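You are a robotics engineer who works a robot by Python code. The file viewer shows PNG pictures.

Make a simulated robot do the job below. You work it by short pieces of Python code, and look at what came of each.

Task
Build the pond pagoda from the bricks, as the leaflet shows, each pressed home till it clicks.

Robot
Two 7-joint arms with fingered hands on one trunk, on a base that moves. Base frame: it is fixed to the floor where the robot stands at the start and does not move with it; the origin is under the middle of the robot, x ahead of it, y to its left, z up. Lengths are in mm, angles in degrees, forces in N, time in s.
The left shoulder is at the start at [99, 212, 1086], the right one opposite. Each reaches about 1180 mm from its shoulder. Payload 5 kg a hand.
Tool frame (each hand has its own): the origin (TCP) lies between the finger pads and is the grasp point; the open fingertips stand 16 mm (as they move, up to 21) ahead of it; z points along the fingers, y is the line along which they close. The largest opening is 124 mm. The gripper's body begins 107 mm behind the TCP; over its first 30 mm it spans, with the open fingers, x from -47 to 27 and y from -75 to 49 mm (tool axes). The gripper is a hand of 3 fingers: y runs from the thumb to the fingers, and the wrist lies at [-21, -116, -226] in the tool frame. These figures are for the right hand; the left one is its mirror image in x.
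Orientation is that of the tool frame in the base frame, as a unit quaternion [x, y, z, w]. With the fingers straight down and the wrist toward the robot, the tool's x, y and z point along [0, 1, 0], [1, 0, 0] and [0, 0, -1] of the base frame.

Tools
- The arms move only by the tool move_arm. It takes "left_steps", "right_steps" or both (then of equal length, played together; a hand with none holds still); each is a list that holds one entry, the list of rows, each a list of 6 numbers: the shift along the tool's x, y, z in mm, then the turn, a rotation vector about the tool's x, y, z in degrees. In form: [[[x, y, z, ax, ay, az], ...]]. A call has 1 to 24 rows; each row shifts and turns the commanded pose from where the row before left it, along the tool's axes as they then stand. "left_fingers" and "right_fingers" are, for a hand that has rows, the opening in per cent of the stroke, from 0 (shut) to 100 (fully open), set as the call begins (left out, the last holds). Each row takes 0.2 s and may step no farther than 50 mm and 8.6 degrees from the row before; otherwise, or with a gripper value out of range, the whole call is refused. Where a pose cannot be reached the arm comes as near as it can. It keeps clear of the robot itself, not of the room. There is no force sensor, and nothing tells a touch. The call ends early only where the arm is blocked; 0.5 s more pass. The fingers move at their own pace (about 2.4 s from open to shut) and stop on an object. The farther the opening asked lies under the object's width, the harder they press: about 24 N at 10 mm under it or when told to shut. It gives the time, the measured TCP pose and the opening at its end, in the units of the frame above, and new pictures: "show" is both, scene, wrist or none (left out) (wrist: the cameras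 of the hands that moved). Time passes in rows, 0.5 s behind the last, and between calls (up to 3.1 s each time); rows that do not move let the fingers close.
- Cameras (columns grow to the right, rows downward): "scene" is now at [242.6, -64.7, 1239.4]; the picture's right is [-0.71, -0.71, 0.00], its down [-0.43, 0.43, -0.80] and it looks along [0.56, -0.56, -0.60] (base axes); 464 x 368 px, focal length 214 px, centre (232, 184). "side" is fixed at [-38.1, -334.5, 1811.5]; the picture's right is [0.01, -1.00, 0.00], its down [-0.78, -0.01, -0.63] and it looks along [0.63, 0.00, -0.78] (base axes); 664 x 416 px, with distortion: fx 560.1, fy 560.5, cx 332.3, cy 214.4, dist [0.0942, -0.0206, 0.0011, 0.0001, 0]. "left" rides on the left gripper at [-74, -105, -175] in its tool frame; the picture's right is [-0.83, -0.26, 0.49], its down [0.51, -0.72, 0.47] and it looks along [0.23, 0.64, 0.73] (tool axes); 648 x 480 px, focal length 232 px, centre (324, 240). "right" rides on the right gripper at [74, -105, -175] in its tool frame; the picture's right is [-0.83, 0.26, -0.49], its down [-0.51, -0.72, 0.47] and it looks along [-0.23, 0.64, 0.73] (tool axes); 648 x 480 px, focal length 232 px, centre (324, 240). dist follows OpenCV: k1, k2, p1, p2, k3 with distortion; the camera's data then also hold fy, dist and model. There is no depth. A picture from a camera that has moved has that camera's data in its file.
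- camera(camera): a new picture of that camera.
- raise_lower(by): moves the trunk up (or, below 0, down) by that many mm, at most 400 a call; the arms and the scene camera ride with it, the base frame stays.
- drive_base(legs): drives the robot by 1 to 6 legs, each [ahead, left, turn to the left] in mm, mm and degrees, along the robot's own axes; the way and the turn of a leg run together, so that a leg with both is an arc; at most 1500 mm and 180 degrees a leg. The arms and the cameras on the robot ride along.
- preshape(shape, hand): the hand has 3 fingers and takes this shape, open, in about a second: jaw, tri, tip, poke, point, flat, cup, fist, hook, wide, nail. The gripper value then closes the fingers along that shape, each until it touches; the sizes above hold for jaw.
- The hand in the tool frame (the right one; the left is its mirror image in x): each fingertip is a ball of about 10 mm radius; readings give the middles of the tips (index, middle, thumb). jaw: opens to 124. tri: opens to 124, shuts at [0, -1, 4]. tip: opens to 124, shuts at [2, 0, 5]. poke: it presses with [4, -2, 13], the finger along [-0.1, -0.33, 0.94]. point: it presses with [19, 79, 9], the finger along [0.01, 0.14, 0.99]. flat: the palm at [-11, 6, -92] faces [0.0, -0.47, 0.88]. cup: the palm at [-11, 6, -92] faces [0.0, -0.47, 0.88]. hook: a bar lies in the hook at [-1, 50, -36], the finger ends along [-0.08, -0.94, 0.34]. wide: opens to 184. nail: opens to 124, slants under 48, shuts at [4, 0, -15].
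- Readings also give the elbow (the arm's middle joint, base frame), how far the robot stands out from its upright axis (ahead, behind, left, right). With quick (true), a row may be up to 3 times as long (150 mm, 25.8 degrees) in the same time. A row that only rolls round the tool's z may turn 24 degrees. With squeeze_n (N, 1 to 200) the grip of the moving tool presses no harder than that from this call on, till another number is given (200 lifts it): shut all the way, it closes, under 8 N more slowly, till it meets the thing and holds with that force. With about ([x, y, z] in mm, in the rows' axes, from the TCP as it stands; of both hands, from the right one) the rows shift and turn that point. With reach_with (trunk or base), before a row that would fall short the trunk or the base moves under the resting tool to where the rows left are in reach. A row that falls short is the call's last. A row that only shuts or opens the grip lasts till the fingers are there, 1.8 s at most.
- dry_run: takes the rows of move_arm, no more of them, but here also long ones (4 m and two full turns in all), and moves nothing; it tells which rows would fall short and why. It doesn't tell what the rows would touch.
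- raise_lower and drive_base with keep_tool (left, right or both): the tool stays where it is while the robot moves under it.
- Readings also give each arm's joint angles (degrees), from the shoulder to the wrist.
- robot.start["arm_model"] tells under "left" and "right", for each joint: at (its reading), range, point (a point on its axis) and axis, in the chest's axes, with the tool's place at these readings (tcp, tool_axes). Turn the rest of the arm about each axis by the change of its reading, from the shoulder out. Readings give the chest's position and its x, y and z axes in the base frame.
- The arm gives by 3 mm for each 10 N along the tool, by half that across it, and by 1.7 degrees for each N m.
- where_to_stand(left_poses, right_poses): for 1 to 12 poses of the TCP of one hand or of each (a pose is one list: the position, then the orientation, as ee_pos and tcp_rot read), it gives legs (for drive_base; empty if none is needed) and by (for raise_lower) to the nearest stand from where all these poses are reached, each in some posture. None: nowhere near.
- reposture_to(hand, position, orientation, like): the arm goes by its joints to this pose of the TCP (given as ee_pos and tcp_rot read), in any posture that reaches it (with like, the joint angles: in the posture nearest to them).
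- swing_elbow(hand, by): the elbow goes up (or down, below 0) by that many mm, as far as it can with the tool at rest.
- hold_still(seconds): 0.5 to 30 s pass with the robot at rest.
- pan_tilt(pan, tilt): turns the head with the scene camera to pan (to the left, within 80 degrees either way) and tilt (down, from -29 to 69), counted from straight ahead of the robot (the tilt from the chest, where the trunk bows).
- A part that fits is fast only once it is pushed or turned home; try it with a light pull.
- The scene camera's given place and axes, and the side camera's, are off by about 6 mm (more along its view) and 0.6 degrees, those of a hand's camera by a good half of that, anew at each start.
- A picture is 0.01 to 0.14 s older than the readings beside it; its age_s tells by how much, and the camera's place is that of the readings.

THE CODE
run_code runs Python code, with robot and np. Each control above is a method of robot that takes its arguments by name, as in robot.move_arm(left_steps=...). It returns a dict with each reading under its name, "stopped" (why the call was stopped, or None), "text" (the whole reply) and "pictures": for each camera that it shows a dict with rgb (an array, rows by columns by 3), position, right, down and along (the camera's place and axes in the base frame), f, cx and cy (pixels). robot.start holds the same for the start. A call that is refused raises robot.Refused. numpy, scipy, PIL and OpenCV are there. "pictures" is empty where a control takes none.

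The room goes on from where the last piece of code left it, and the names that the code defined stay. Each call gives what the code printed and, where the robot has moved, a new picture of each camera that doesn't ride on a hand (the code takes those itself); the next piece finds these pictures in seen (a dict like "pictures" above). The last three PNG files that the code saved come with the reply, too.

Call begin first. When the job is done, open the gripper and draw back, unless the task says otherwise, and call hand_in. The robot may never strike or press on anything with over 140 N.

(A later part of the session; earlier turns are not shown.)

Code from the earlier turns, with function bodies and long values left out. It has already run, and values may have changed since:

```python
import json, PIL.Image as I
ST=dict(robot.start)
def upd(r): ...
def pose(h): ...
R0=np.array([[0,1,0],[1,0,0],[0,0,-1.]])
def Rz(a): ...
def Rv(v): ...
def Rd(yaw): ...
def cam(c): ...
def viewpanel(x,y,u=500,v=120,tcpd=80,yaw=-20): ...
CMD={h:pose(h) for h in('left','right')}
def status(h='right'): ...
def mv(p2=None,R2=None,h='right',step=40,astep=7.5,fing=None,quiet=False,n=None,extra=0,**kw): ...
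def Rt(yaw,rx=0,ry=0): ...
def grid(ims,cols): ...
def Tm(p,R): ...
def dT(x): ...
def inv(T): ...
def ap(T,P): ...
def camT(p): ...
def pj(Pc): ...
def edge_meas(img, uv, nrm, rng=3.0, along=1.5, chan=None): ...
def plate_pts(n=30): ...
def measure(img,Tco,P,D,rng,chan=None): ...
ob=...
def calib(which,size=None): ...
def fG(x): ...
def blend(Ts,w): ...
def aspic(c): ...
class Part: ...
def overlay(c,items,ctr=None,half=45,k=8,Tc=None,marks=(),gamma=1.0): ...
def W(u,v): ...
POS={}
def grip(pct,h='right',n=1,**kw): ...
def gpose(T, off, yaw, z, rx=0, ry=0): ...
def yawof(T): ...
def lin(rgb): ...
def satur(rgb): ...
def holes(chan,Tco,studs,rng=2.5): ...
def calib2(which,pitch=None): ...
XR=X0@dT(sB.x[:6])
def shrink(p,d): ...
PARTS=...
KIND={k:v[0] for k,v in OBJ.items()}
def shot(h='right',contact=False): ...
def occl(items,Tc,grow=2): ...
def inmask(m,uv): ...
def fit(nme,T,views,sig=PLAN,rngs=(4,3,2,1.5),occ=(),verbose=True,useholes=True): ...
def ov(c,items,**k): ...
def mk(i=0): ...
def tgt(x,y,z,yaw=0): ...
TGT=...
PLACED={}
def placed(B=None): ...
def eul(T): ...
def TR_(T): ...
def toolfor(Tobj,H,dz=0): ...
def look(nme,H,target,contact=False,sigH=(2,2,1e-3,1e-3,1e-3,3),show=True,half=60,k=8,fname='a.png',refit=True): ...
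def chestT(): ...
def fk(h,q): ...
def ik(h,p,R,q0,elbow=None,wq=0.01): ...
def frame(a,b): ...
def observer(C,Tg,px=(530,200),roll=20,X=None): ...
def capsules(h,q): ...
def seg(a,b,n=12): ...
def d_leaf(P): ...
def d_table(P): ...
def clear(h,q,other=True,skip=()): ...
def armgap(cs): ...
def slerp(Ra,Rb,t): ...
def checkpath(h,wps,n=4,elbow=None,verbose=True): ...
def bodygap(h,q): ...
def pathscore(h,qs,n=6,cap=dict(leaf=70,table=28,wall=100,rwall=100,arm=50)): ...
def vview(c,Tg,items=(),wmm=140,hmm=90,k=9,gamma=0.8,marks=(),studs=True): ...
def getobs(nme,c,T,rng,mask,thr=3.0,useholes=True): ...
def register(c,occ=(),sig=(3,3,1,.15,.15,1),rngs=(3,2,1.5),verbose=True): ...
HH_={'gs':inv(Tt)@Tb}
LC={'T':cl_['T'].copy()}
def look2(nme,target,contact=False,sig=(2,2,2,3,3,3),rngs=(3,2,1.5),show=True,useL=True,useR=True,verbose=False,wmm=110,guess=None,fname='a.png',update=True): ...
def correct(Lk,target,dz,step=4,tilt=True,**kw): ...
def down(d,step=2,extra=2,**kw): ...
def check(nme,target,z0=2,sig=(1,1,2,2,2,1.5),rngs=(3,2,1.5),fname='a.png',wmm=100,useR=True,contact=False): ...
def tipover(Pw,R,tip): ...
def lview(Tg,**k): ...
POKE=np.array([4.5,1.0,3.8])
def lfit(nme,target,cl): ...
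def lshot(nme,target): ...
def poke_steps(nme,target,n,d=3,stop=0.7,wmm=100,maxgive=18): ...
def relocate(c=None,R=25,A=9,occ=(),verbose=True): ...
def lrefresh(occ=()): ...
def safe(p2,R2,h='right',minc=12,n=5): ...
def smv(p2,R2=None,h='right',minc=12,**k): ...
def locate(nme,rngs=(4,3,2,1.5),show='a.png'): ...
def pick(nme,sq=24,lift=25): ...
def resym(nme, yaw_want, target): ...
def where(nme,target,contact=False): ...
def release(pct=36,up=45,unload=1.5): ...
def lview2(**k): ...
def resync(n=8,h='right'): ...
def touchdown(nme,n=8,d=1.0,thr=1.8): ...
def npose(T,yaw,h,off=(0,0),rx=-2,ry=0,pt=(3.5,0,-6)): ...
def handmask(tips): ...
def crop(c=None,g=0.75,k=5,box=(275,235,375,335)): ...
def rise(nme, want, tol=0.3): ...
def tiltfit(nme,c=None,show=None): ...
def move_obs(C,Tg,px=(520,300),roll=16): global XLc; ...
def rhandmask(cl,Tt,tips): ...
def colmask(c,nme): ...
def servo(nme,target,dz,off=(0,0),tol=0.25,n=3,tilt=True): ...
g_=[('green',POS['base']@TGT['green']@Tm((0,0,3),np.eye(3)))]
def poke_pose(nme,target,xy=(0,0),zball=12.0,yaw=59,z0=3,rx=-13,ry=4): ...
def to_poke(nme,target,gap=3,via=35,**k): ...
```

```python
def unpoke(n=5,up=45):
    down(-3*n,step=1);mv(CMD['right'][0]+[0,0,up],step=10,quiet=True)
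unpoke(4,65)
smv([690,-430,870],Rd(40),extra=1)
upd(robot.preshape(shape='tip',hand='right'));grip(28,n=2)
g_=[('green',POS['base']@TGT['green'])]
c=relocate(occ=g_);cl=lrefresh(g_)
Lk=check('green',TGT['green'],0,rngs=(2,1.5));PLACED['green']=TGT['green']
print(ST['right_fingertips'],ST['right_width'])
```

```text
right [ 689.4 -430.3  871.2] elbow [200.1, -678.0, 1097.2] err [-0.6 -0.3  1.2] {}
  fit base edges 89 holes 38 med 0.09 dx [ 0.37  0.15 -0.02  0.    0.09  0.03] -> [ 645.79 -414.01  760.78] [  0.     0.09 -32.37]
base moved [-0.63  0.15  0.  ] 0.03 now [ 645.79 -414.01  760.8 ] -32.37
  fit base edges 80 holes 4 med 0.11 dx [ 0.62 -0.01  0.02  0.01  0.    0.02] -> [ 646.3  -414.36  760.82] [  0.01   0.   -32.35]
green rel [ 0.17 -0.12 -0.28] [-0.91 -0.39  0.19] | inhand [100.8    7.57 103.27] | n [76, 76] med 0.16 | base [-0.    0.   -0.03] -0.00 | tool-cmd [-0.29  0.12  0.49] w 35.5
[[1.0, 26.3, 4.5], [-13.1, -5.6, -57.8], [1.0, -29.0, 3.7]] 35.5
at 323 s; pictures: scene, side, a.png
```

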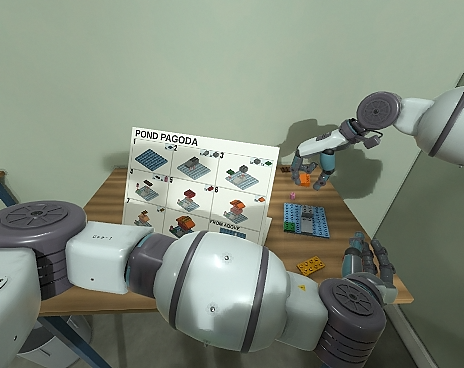

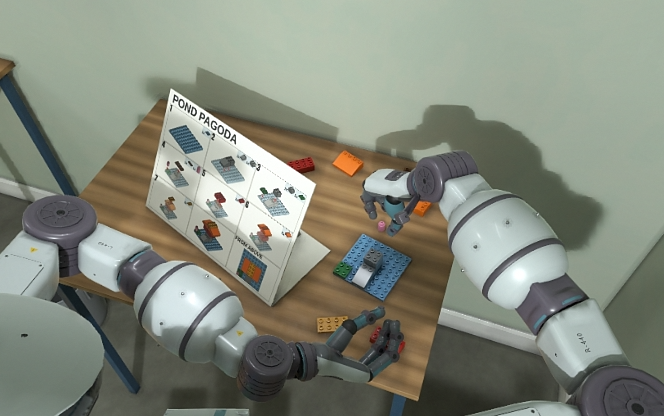

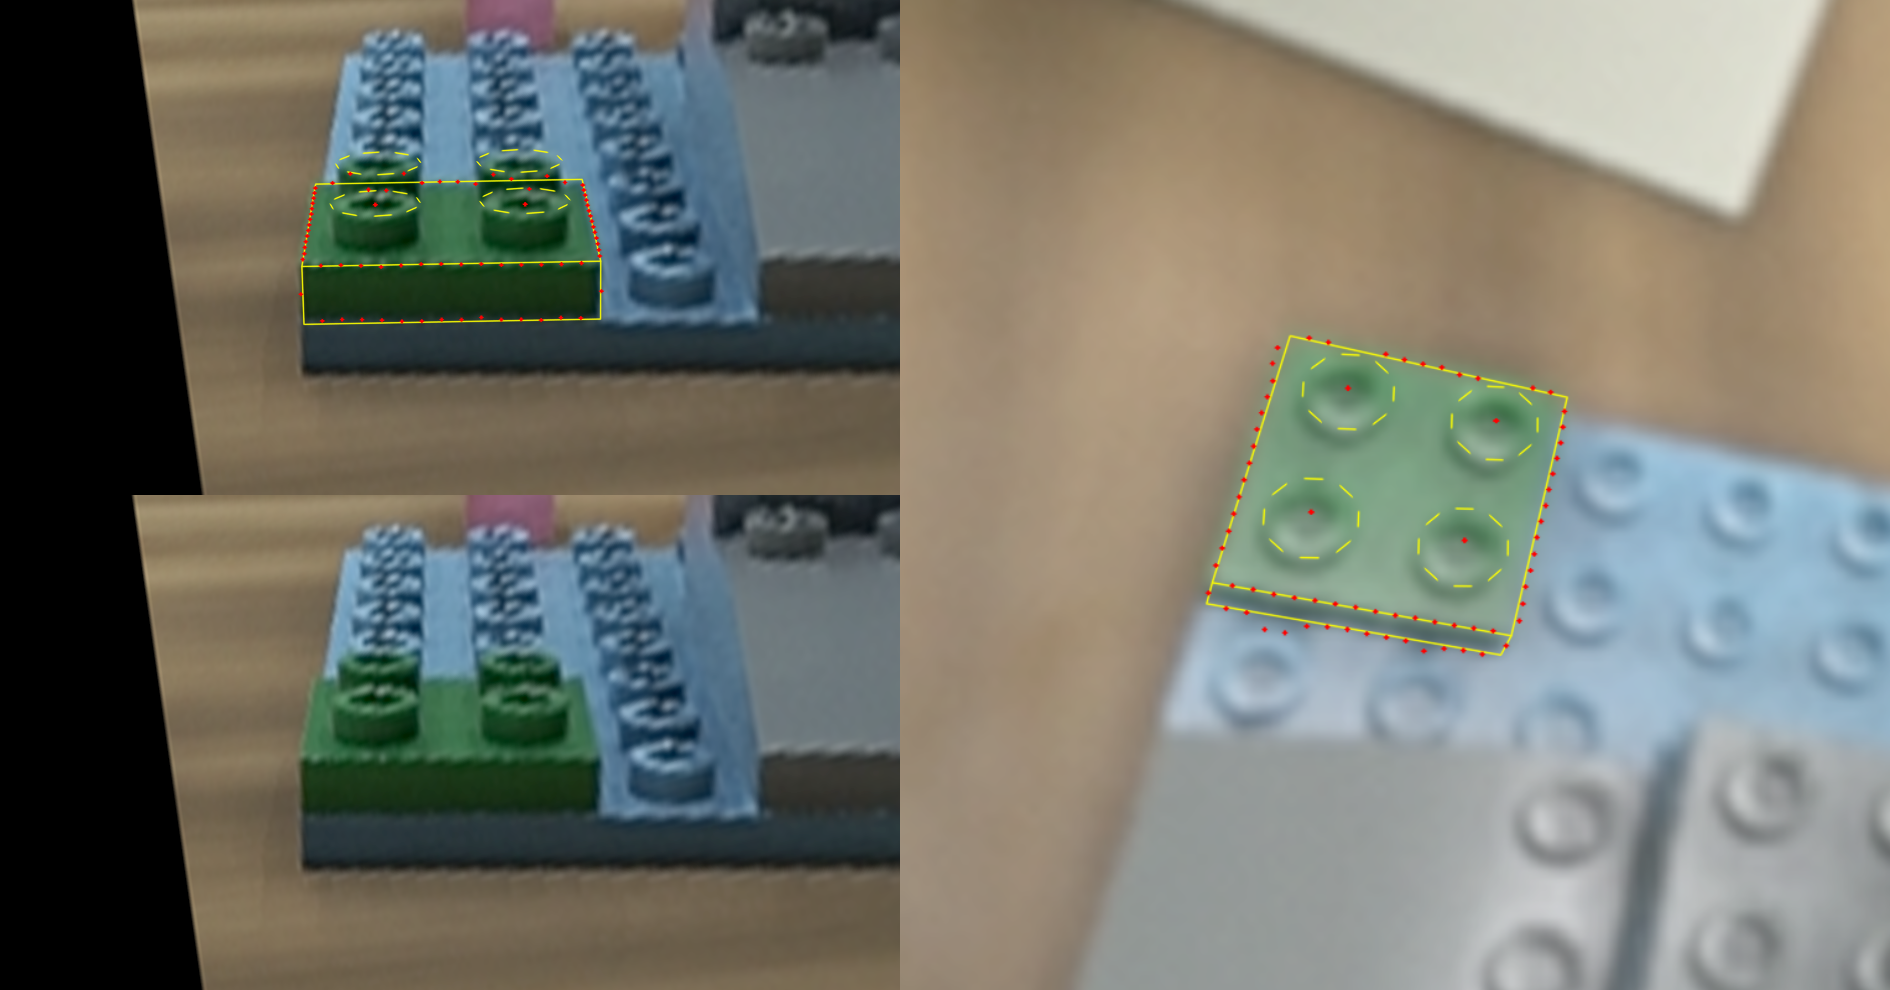

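```python
upd(robot.preshape(shape='tri',hand='right'));grip(24,n=2)
POS['pink'][:3,:3]=Rz(50)
def ppose(h): return TR_(POS['pink']@Tm((0,0,h),Rd(0))@Tm((0.2,-3,0),np.eye(3)))
p_,R_=ppose(20.5)
smv(p_+[25,0,45],R_,extra=1)
c=shot();T=fit('pink',POS['pink'],[c],sig=(20,20,1e-3,1e-3,1e-3,1e-3));POS['pink']=T;a=ov(c,[('pink',T)],marks=mk(),half=35,k=9)
p_,R_=ppose(20.5);smv(p_+[0,0,28],R_);smv(p_,R_,step=8,extra=2)
c=shot();T=fit('pink',POS['pink'],[c],sig=(20,20,1e-3,1e-3,1e-3,1e-3),rngs=(2,1.5));POS['pink']=T;print((inv(Tm(*c['best']))@T)[:3,3],ST['right_fingertips'])
I.fromarray(np.hstack([a,ov(c,[('pink',T)],marks=mk(),half=35,k=9)])).save('a.png')
```

```text
right [ 775.2 -439.4  827.4] elbow [285.5, -652.0, 1093.2] err [-0.3   0.88  1.1 ] {}
  fit pink edges 30 holes 1 med 0.28 dx [-0.7  -0.24 -0.   -0.   -0.    0.  ] -> [ 752.32 -438.8   760.8 ] [-0. -0. 50.]
right [ 748.6 -440.7  809.7] elbow [267.4, -659.7, 1085.8] err [-1.64  0.27  0.4 ] {}
right [ 750.8 -440.9  781.3] elbow [270.1, -658.6, 1080.8] err [0.56 0.07 0.  ] {'table': (68, 'palm')}
  fit pink edges 34 holes 1 med 0.37 dx [ 0.03 -0.15  0.   -0.   -0.    0.  ] -> [ 752.45 -438.87  760.8 ] [-0. -0. 50.]
[-0.08  2.83 20.46] [[12.2, 23.9, 5.3], [-11.7, 24.7, 5.0], [-0.1, -26.8, 2.7]]
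at 330 s; pictures: scene, side, a.png
```

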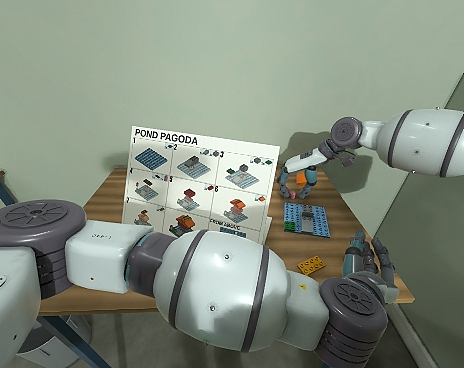

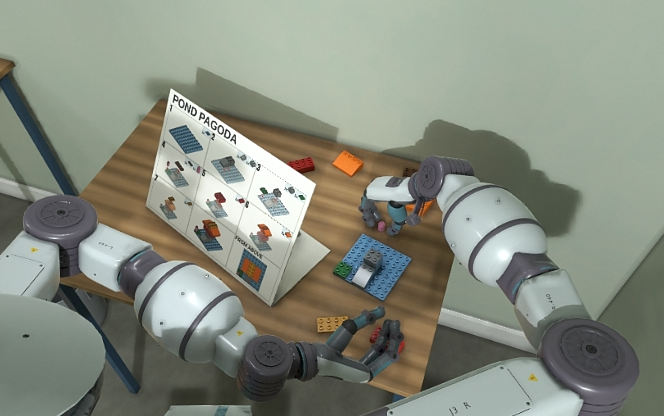

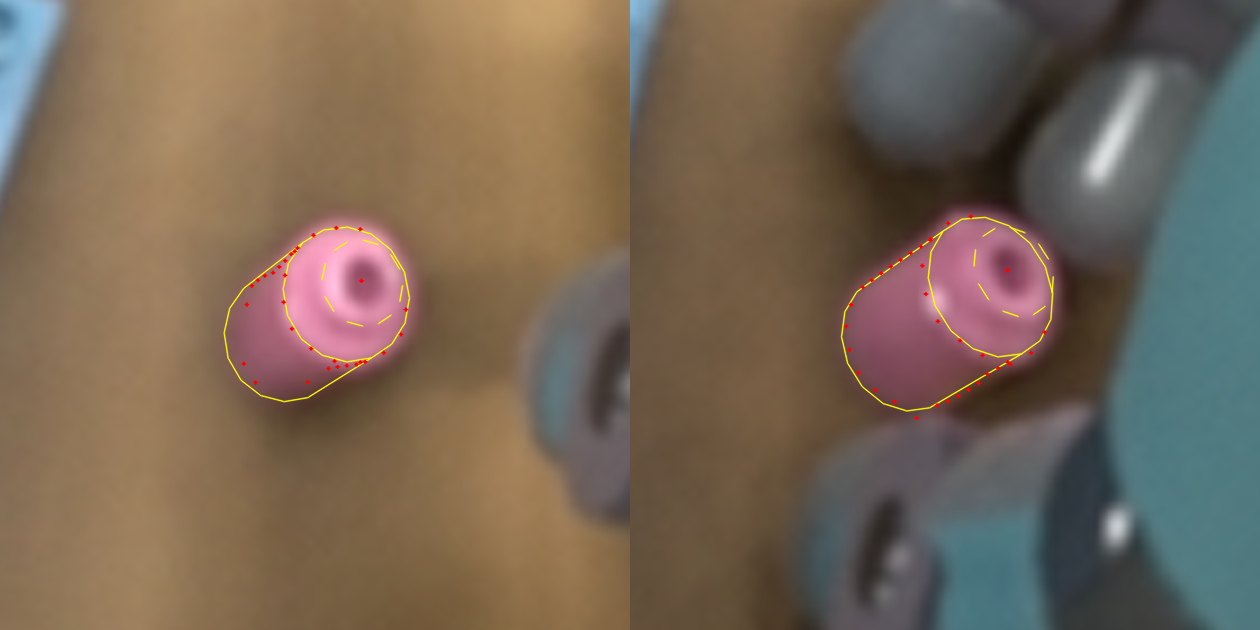

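```python
down(0.7)
c0=shot();HH_['pink']=inv(Tm(*c0['best']))@POS['pink']
grip(0,n=4,squeeze_n=7);print(ST['right_width'],ST['right_fingertips']);a=crop()
mv(CMD['right'][0]+[0,0,25],step=6,extra=1,quiet=True);print(ST['right_width'],ST['right_fingertips']);b=crop()
I.fromarray(np.hstack([a,b,lview(CMD['right'][0]-[0,0,8],wmm=70,hmm=50,k=10)])).save('a.png')
```

```text
5.8 [[12.6, 9.6, 5.7], [-12.0, 11.6, 5.3], [1.5, -16.1, 3.5]]
5.7 [[12.6, 9.6, 5.7], [-12.1, 10.4, 5.2], [1.5, -16.1, 3.5]]
at 334 s; pictures: scene, side, a.png
```

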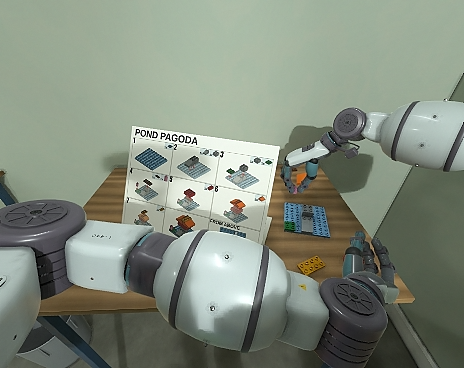

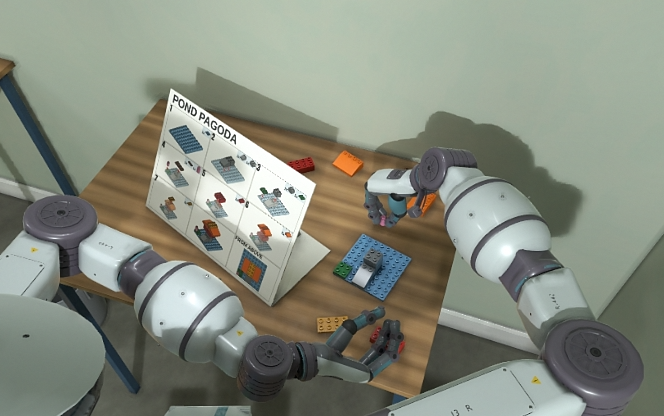

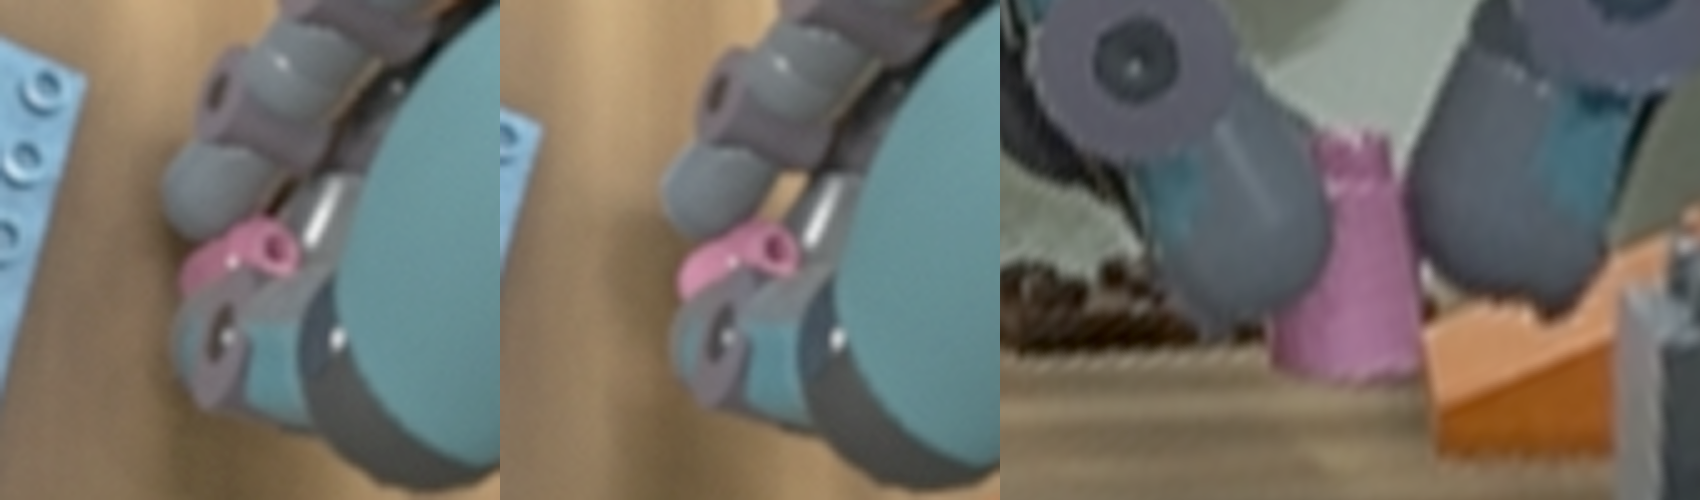

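```python
HH_['pink']=Tm((0.6,1.0,19.8),R0.T@np.eye(3))
def pinkpose(dz,yaw):
    Tg=POS['base']@TGT['pink'];R=Rd(yaw);return Tg[:3,3]+[0,0,dz]-R@HH_['pink'][:3,3],R
def pair(nme):
    c=shot();register(c,[(nme,Tm(*c['best'])@HH_[nme])],verbose=False);Tt=c['T']@inv(XR)
    cl=shot('left');cl['T']=LC['T'].copy();cl['mask']=rhandmask(cl,Tt,c['tips'])
    register(cl,[(nme,Tt@HH_[nme])],sig=(.7,.7,.7,.15,.15,.15),rngs=(2.5,1.5),verbose=False)
    out=[]
    for v in(c,cl):
        d=dict(v);d['T']=inv(Tt)@v['T'];d['Tw']=v['T'];out.append(d)
    return out
smv(CMD['right'][0]+[0,0,55]);smv(*pinkpose(85,45),step=20);smv(*pinkpose(14,35),step=12,extra=2)
VA=pair('pink')
smv(*pinkpose(14,80),step=12,extra=2)
VB=pair('pink')
def pinkimg(v):
    d=dict(v);l=lin(v['rgb']);g=(np.minimum(l[...,0],l[...,2]*1.6)-l[...,1])/(l.sum(2)+10);d['img']=np.repeat((np.clip(g,0.0,0.12)*800)[...,None],3,2).astype('float32');return d
Hn=fit('pink',HH_['pink'],[VA[0],VA[1],VB[0],VB[1]],sig=(2,2,1.5,5,5,1e-3),rngs=(3,2,1.5));ob=fit.obs
print(Hn[:3,3],Hn[:3,2])
def lv(v,Hn,o=None,**k):
    d=dict(v);d['T']=v['Tw'];Tb=v['Tw']@inv(v['T'])@Hn
    return vview(d,ap(Tb,[0,0,6]),[('pink',Tb)],wmm=50,hmm=50,k=12,marks=[(q,(0,255,0)) for q in o[2]] if o else ())
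I.fromarray(np.hstack([lv(VA[1],Hn,ob[1]),lv(VB[1],Hn,ob[3]),ov(VB[0],[('pink',Hn)],half=25,k=12,marks=[(q,(0,255,0)) for q in ob[2][2]])])).save('a.png')
```

```text
right [ 750.6 -441.5  860.7] elbow [266.6, -660.7, 1098.9] err [ 0.36 -0.53  0.1 ] {}
Traceback (most recent call last):
  File "code81", line 13, in <module>
    smv(CMD['right'][0]+[0,0,55]);smv(*pinkpose(85,45),step=20);smv(*pinkpose(14,35),step=12,extra=2)
                                  ~~~^^^^^^^^^^^^^^^^^^^^^^^^^^
  File "code45", line 13, in smv
    w=safe(p2,R2,h,minc);k.setdefault('step',30);k.setdefault('astep',6);mv(p2,R2,h=h,quiet=True,**k)
  File "code45", line 9, in safe
    if min(v[0] for v in worst.values())<minc: raise RuntimeError(f'tight: {worst}')
                                               ^^^^^^^^^^^^^^^^^^^^^^^^^^^^^^^^^^^^^
RuntimeError: tight: {'leaf': (3, 'palm'), 'table': (152, 'palm'), 'wall': (218, 'palm'), 'rwall': (157, 'upper'), 'arm': (84, 'thumb')}
at 335 s; pictures: scene, side
```

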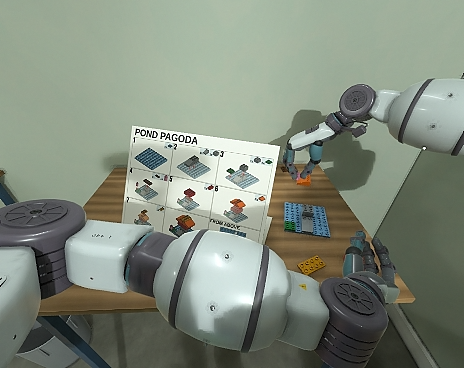

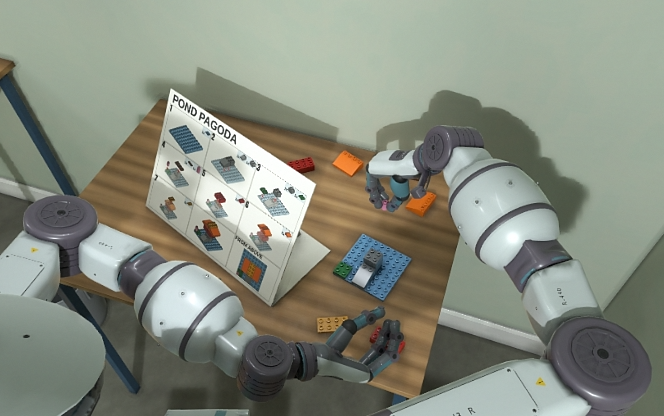

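```python
smv([620,-392,845],Rd(40),step=20);smv([618,-360,825],Rd(35),step=12);smv(*pinkpose(14,35),step=10,extra=2)
VA=pair('pink')
smv(*pinkpose(14,80),step=12,extra=2)
VB=pair('pink')
Hn=fit('pink',HH_['pink'],[VA[0],VA[1],VB[0],VB[1]],sig=(2,2,1.5,5,5,1e-3),rngs=(3,2,1.5));ob=fit.obs
print(Hn[:3,3],Hn[:3,2])
def lv(v,Hn,o=None,**k):
    d=dict(v);d['T']=v['Tw'];Tb=v['Tw']@inv(v['T'])@Hn
    return vview(d,ap(Tb,[0,0,6]),[('pink',Tb)],wmm=50,hmm=50,k=12,marks=[(q,(0,255,0)) for q in o[2]] if o else ())
I.fromarray(np.hstack([lv(VA[1],Hn,ob[1]),lv(VB[1],Hn,ob[3]),ov(VB[0],[('pink',Hn)],half=25,k=12,marks=[(q,(0,255,0)) for q in ob[2][2]])])).save('a.png')
```

```text
right [ 621.1 -391.9  843.8] elbow [152.1, -688.8, 1085.8] err [ 1.1  0.1 -1.2] {'leaf': (68, 'palm'), 'arm': (63, 'thumb')}
right [ 617.2 -360.8  825.6] elbow [168.8, -687.0, 1085.2] err [-0.8 -0.8  0.6] {'leaf': (47, 'palm'), 'arm': (54, 'thumb')}
right [ 627.3 -337.3  806.8] elbow [195.5, -682.0, 1087.5] err [-0.7  0.5 -0.6] {'leaf': (24, 'fing'), 'arm': (65, 'thumb')}
right [ 629.4 -337.4  808.2] elbow [245.5, -668.8, 1087.8] err [0.51 0.42 0.8 ] {'leaf': (26, 'palm'), 'arm': (85, 'cam')}
  fit pink edges 34 holes 0 med 0.29 dx [-0.77 -0.39 -0.19  0.02  2.72 -0.  ] -> [ 0.21  0.23 19.99] [-179.98   -2.72   90.  ]
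[ 0.21  0.23 19.99] [-0.    0.05 -1.  ]
at 342 s; pictures: scene, side, a.png
```

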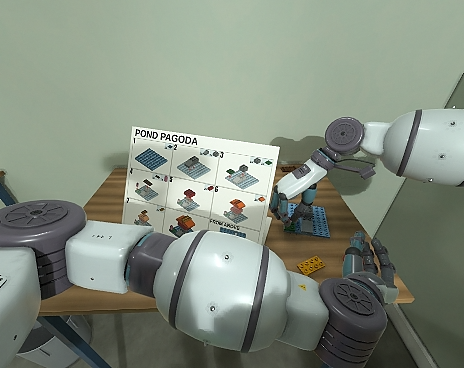

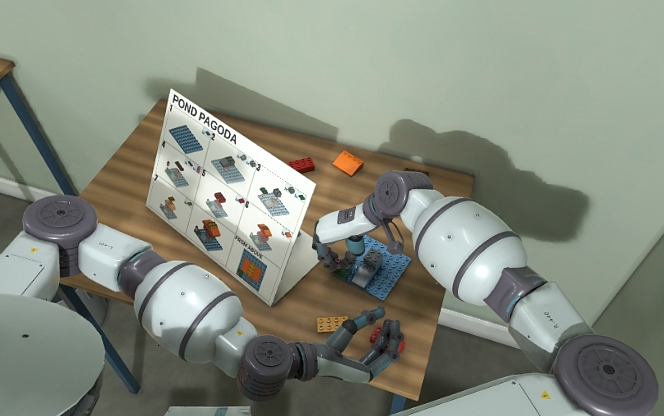

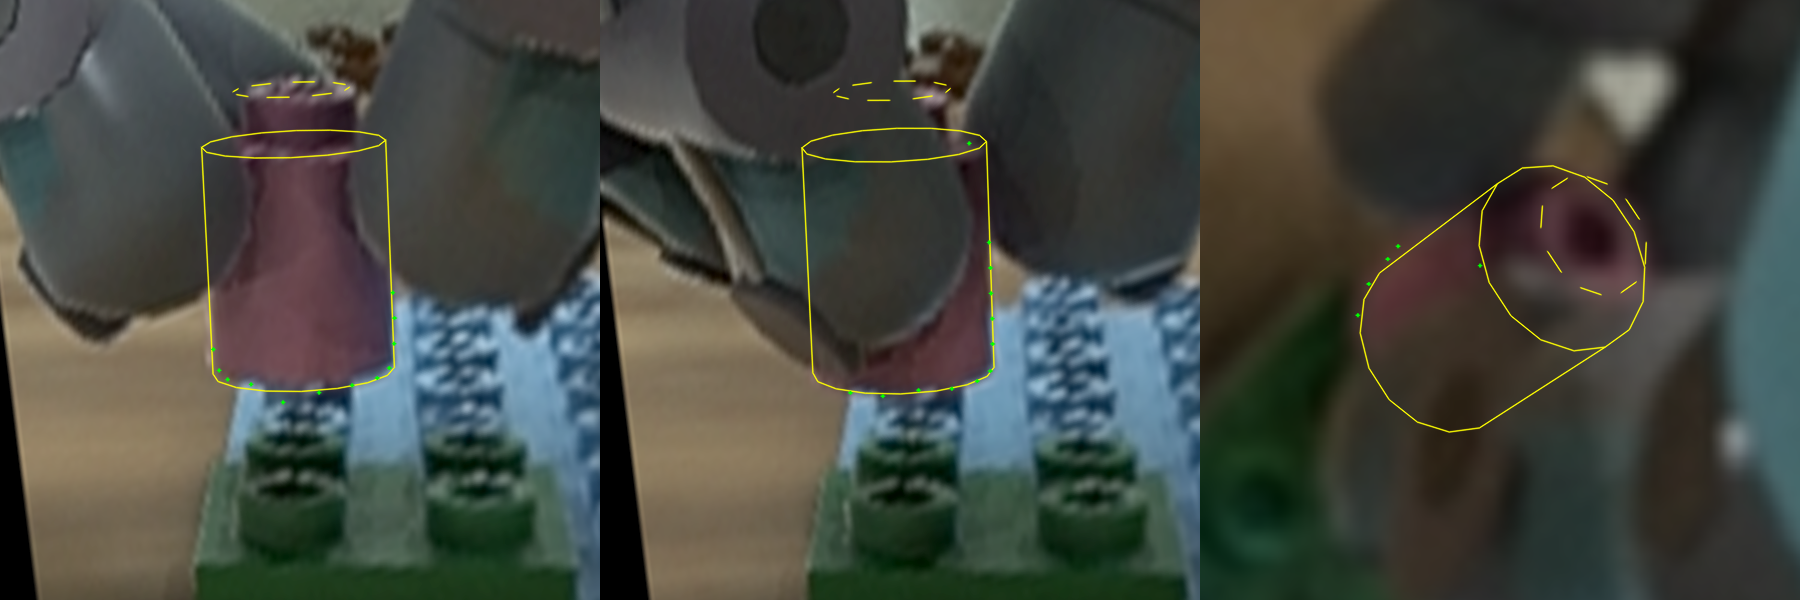

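```python
HH_['pink']=Tm((0.3,0.4,19.85),Rv((1.3,0,0))@R0.T)
print(HH_['pink'][:3,2])
smv(*pinkpose(12,50),step=10,extra=2)
tgP=TGT['pink'].copy();tgP[:3,:3]=Rz(yawof(inv(POS['base'])@Tm(*CMD['right'])@HH_['pink']))
servo('pink',tgP,6.5,tol=0.35,n=3)
ims=[]
def lz(nme,target,**k):
    cl=shot('left');cl['T']=LC['T'].copy();return vview(cl,ap(POS['base']@target,[0,0,8]),**k)
ims.append(lz('pink',tgP,wmm=50,hmm=45,k=9))
for i in range(7):
    down(1.5);Lk=where('pink',tgP,contact=True);ims.append(lz('pink',tgP,wmm=50,hmm=45,k=9))
    if Lk['E'][2,3]<0.2 or pose('right')[0][2]-CMD['right'][0][2]>4: break
I.fromarray(grid(ims,4)).save('a.png')
```

```text
[ 0.    0.02 -1.  ]
right [ 629.1 -337.7  806.7] elbow [204.7, -681.3, 1086.5] err [ 0.65 -0.47  1.25] {'leaf': (22, 'fing'), 'arm': (71, 'thumb')}
  pink rel [ 0.24 -0.21  6.17] [ 0.04  1.33 -0.12] n 110 med 0.08 base [ 0.02 -0.11 -0.17] give 1.3
  pink rel [-0.71  0.63 -0.36] [-0.14 -0.04 -0.05] n 104 med 0.09 base [ 0.15  0.5  -0.54] give -0.6
  pink rel [ 0.66 -0.18 -0.45] [-0.17 -0.06 -0.03] n 102 med 0.08 base [ 0.14 -0.16 -0.1 ] give -0.6
  pink rel [-0.46 -0.47  0.69] [-0.18 -0.08 -0.07] n 103 med 0.09 base [-0.07  0.05 -0.32] give 0.2
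  pink rel [-0.4  -0.5   5.49] [-0.28 -0.06 -0.04] n 103 med 0.07 base [-0.91  0.08 -0.32] give -0.4
  pink rel [-0.39 -0.35  4.71] [-0.26 -0.06 -0.06] n 105 med 0.10 base [ 0.43 -0.02  0.14] give 1.1
  pink rel [-0.45 -0.27  4.4 ] [-0.3  -0.13 -0.07] n 105 med 0.11 base [0.56 0.13 0.23] give 2.2
  pink rel [-0.5  -0.12  4.03] [-0.31 -0.14 -0.06] n 103 med 0.11 base [-0.11 -0.48  0.24] give 3.3
  pink rel [-0.54 -0.06  3.44] [-0.35 -0.11 -0.06] n 101 med 0.10 base [-0.42 -0.27 -0.03] give 4.4
at 349 s; pictures: scene, side, a.png
```

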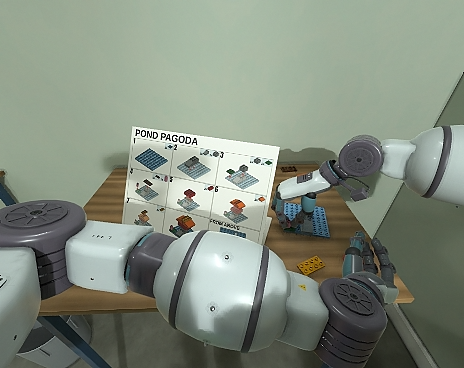

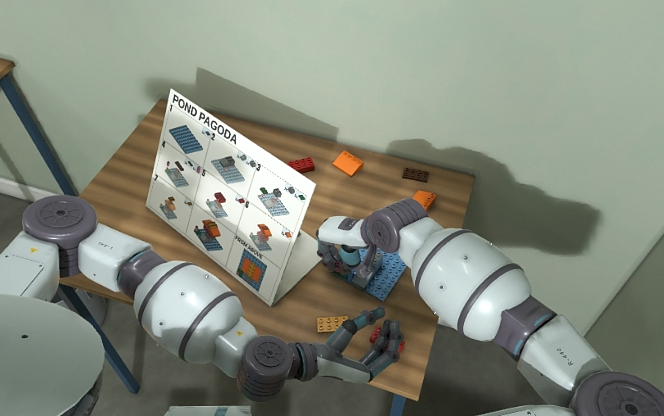

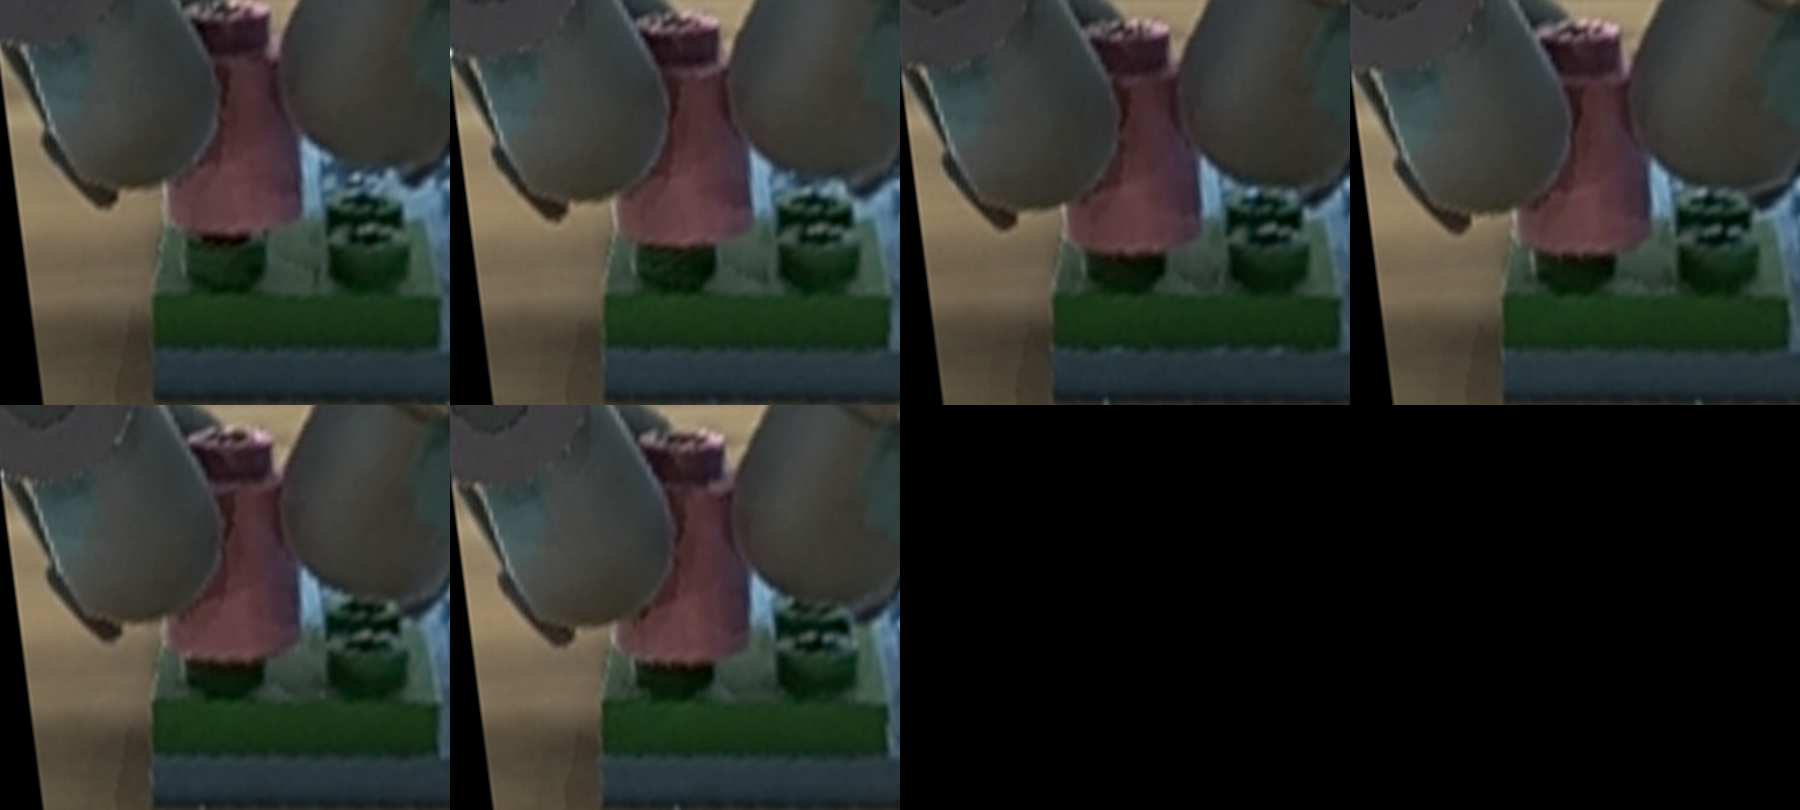

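```python
c_on=pair('pink')
down(-6,step=1.5)
VC=pair('pink')
def rv(v,Hn):
    d=dict(v);return ov(d,[('pink',Hn)],half=22,k=600/44,gamma=0.55)
def lv(v,Hn,o=None,extra=()):
    d=dict(v);d['T']=v['Tw'];Tb=v['Tw']@inv(v['T'])@Hn
    return vview(d,ap(POS['base']@TGT['pink'],[0,0,12]),[('pink',Tb),('green',POS['base']@TGT['green'],(0,255,255))],wmm=42,hmm=42,k=600/42,gamma=0.6,marks=[(q,(0,255,0)) for q in o[2]] if o else ())
for V in(c_on,VC):
    E=inv(POS['base']@tgP)@V[0]['Tw']@inv(V[0]['T'])@HH_['pink'];print(E[:3,3],inv(POS['base'])[:3,:3]@(V[0]['Tw']@inv(V[0]['T'])@HH_['pink'])[:3,3]+inv(POS['base'])[:3,3]-TGT['pink'][:3,3])
I.fromarray(grid([lv(c_on[1],HH_['pink']),lv(VC[1],HH_['pink']),rv(VC[0],HH_['pink'])],3)).save('a.png')
```

```text
[-0.52 -0.2   3.29] [ 0.13 -0.55  3.29]
[-0.63 -0.42  5.52] [ 0.33 -0.68  5.52]
at 351 s; pictures: scene, side, a.png
```

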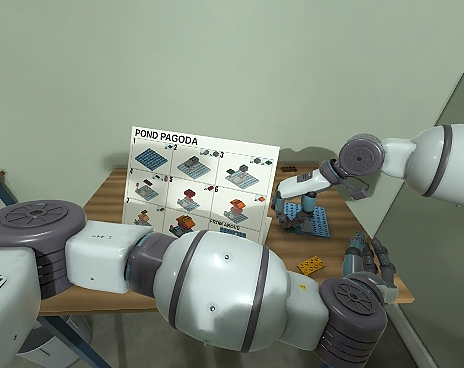

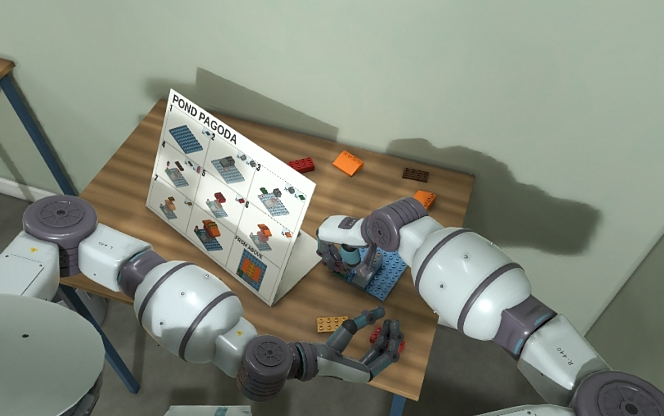

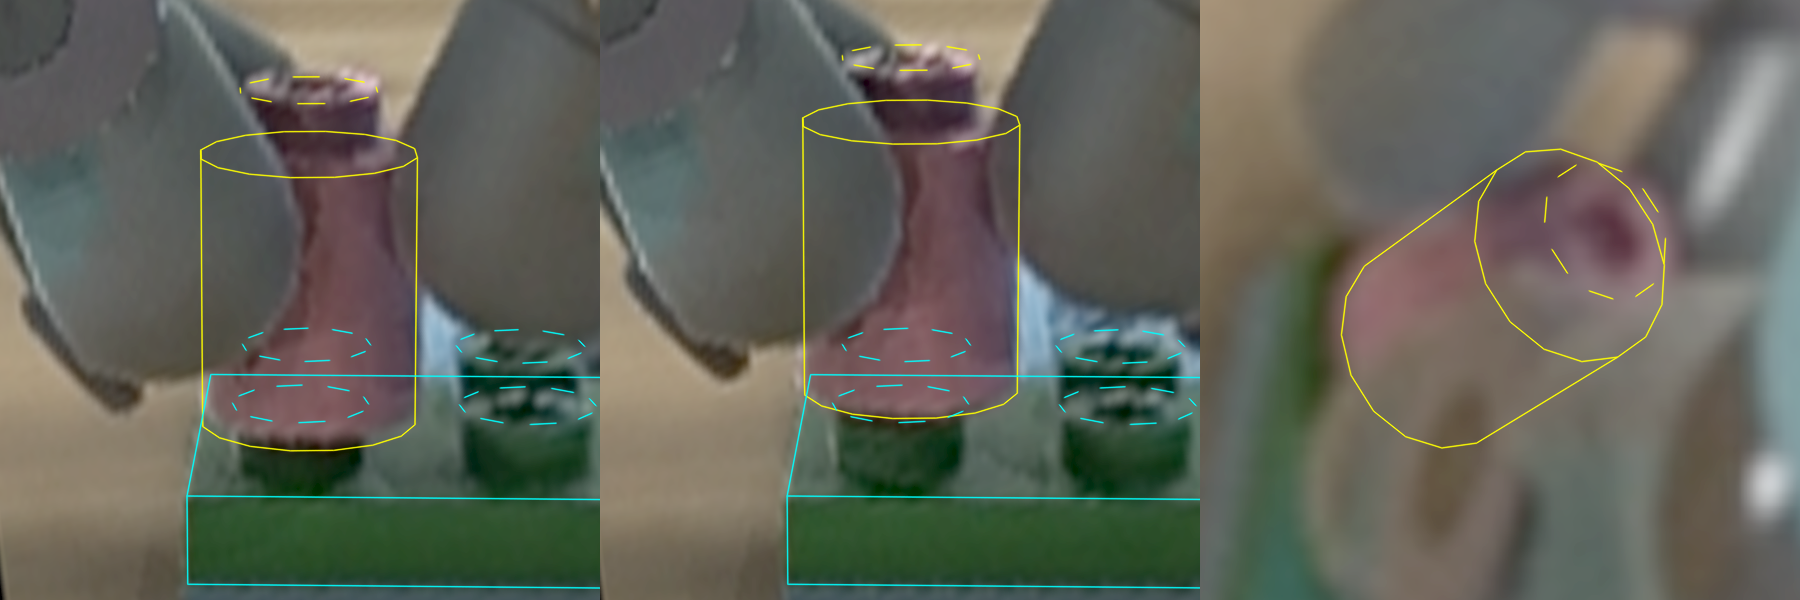

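```python
def rel(nme,target,contact=False,quiet=False):
    c=shot(contact=contact);B=register(c,[(nme,Tm(*c['best'])@HH_[nme])],verbose=False);Tt=c['T']@inv(XR);Tb=Tt@HH_[nme]
    E=inv(POS['base'])@Tb;e=E[:3,3]-target[:3,3];a=(yawof(E)-yawof(target)+180)%360-180
    if not quiet: print(f"  {nme} off {e} yaw {a:.2f} give {pose('right')[0][2]-CMD['right'][0][2]:.1f}")
    return e,a,Tb
def fine(nme,target,dz,off=(0,0),tol=0.25,n=8,gain=0.6,yaw=True):
    for i in range(n):
        e,a,Tb=rel(nme,target);d=np.array([off[0],off[1],dz])-e
        if np.abs(d[:2]).max()<tol and abs(d[2])<0.7 and (abs(a)<0.5 or not yaw): return True
        d=POS['base'][:3,:3]@(d*gain);D=Tm(Tb[:3,3]+d,Rz(-a*gain if yaw else 0))@Tm(-Tb[:3,3],np.eye(3))
        mv(*TR_(D@Tm(*CMD['right'])),step=3,extra=2,quiet=True)
    return False
fine('pink',TGT['pink'],5.5,yaw=False)
ims=[lz('pink',tgP,wmm=50,hmm=45,k=9)]
for i in range(7):
    down(1.3);e,a,_=rel('pink',TGT['pink'],contact=True);ims.append(lz('pink',tgP,wmm=50,hmm=45,k=9))
    if e[2]<0.2 or pose('right')[0][2]-CMD['right'][0][2]>3.5: break
I.fromarray(grid(ims,4)).save('a.png')
```

```text
pink off [ 0.29 -0.67  5.64] yaw 82.33 give -0.2
  pink off [0.06 0.36 5.62] yaw 82.35 give 0.5
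  pink off [0.03 0.29 5.62] yaw 82.36 give 0.5
  pink off [ 0.41 -0.83  5.57] yaw 82.33 give 0.6
  pink off [0.06 0.28 5.65] yaw 82.37 give 0.5
  pink off [0.16 0.21 5.5 ] yaw 82.36 give 0.6
  pink off [0.28 0.18 4.14] yaw 82.36 give 0.1
  pink off [0.31 0.04 2.75] yaw 82.40 give 1.1
  pink off [0.21 0.08 1.98] yaw 82.40 give 1.4
  pink off [0.13 0.14 1.48] yaw 82.41 give 2.2
  pink off [ 0.15  0.2  -0.09] yaw 82.39 give 2.4
at 358 s; pictures: scene, side, a.png
```

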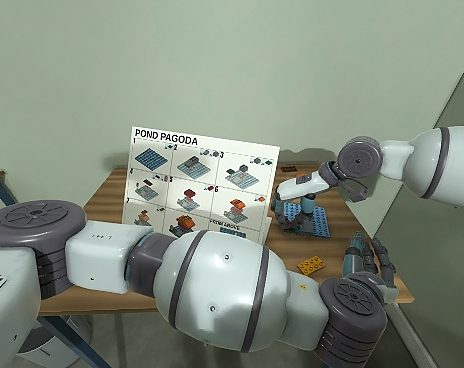

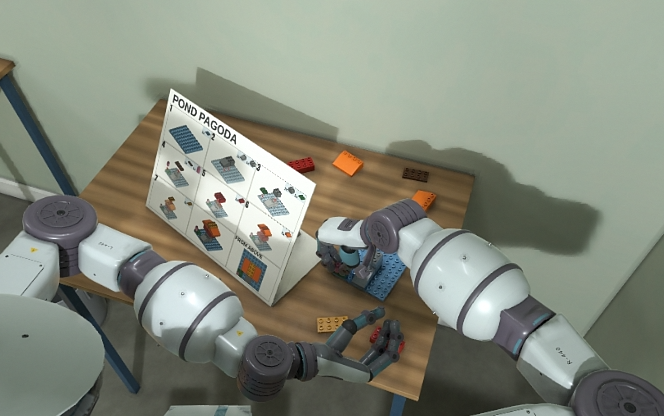

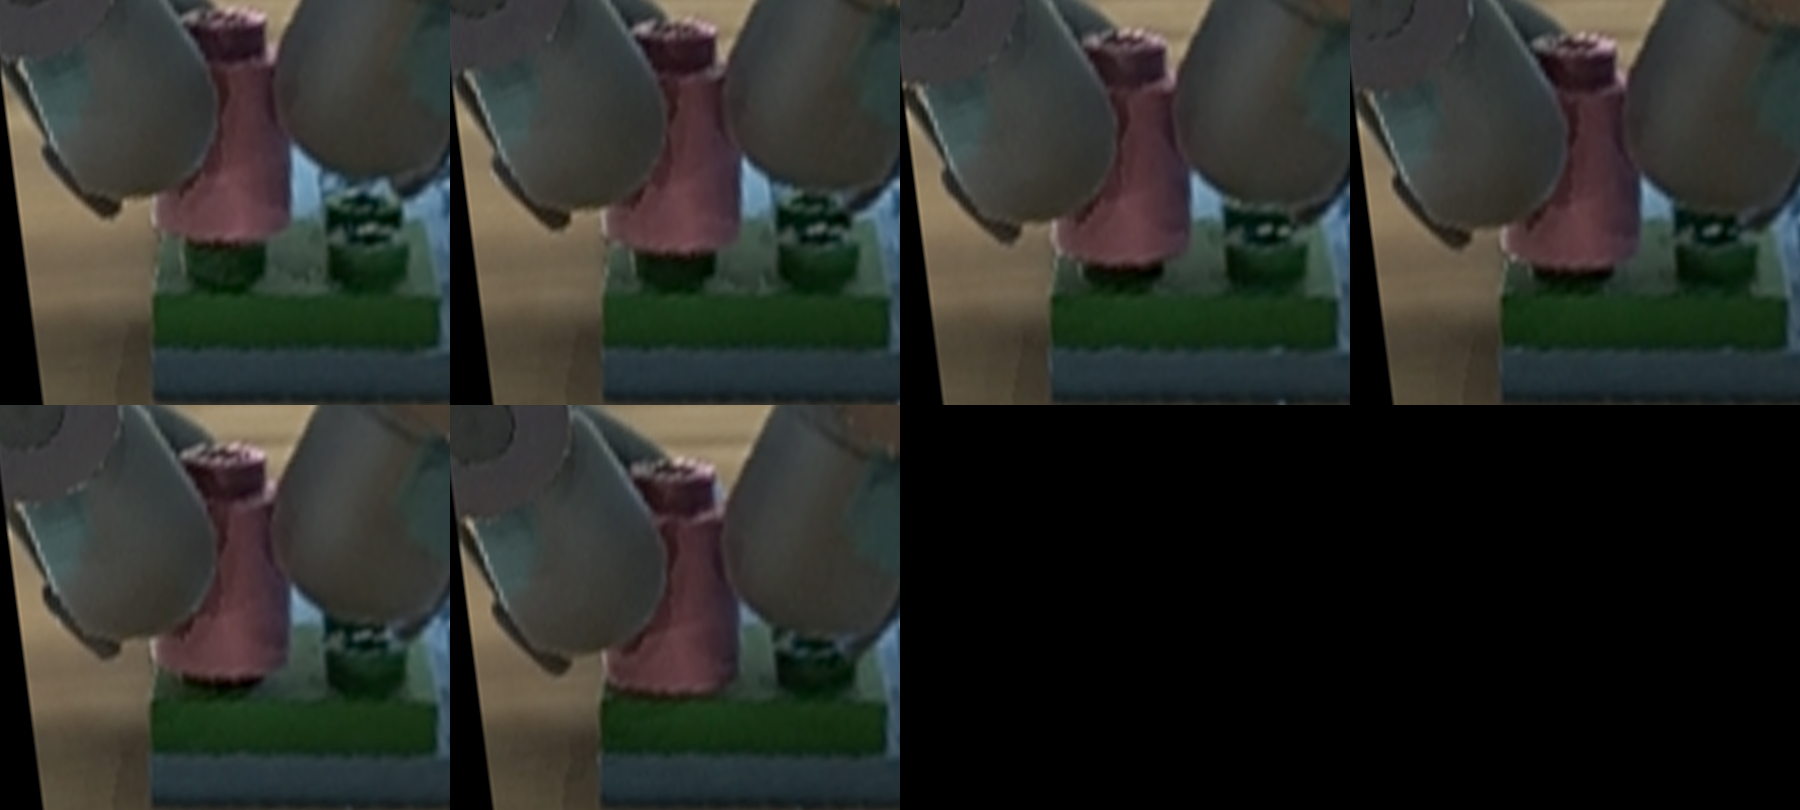

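```python
down(2.5);rel('pink',TGT['pink'],contact=True)
down(-4.2,step=1.5);rel('pink',TGT['pink'],contact=True)
grip(17,n=3);mv(CMD['right'][0]+[0,0,10],step=3,quiet=True);smv(CMD['right'][0]+[0,0,16],step=8)
smv([615,-365,828],step=10);smv([640,-410,865],Rd(50),step=15,extra=1);grip(36)
g_=[('pink',POS['base']@TGT['pink'])]
c=relocate(occ=g_);cl=lrefresh(g_)
Lk=check('pink',TGT['pink'],0,sig=(1,1,2,2,2,1e-3),rngs=(2,1.5),wmm=70);PLACED['pink']=TGT['pink']
```

```text
pink off [ 0.24  0.19 -0.91] yaw 82.40 give 4.4
  pink off [ 0.14  0.17 -0.44] yaw 82.41 give 0.4
right [ 628.7 -337.1  819.5] elbow [193.8, -682.6, 1089.7] err [0.74 0.21 0.09] {'leaf': (25, 'fing'), 'arm': (71, 'thumb')}
right [ 616.1 -366.   827.2] elbow [167.5, -687.3, 1091.8] err [ 1.1 -1.  -0.8] {'leaf': (48, 'palm'), 'arm': (58, 'thumb')}
right [ 638.7 -409.9  865.7] elbow [174.1, -686.1, 1091.9] err [-1.3  0.1  0.7] {'leaf': (75, 'palm')}
  fit base edges 67 holes 24 med 0.10 dx [ 1.11  0.32 -0.51 -0.05  0.05 -1.06] -> [ 645.53 -414.65  760.29] [ -0.05   0.05 -32.43]
base moved [ 0.12 -0.68  0.  ] -0.06 now [ 645.53 -414.65  760.8 ] -32.43
  fit base edges 66 holes 2 med 0.14 dx [-0.12  0.92 -0.06  0.03 -0.02  0.04] -> [ 645.92 -413.81  760.74] [  0.03  -0.02 -32.39]
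pink rel [-0.56  0.27  0.11] [1.05 0.75 0.01] | inhand [55.75 48.31 92.09] | n [35, 36] med 0.33 | base [ 0.    0.   -0.48] -0.00 | tool-cmd [-0.69  0.22  0.75] w 45.2
at 367 s; pictures: scene, side, a.png
```

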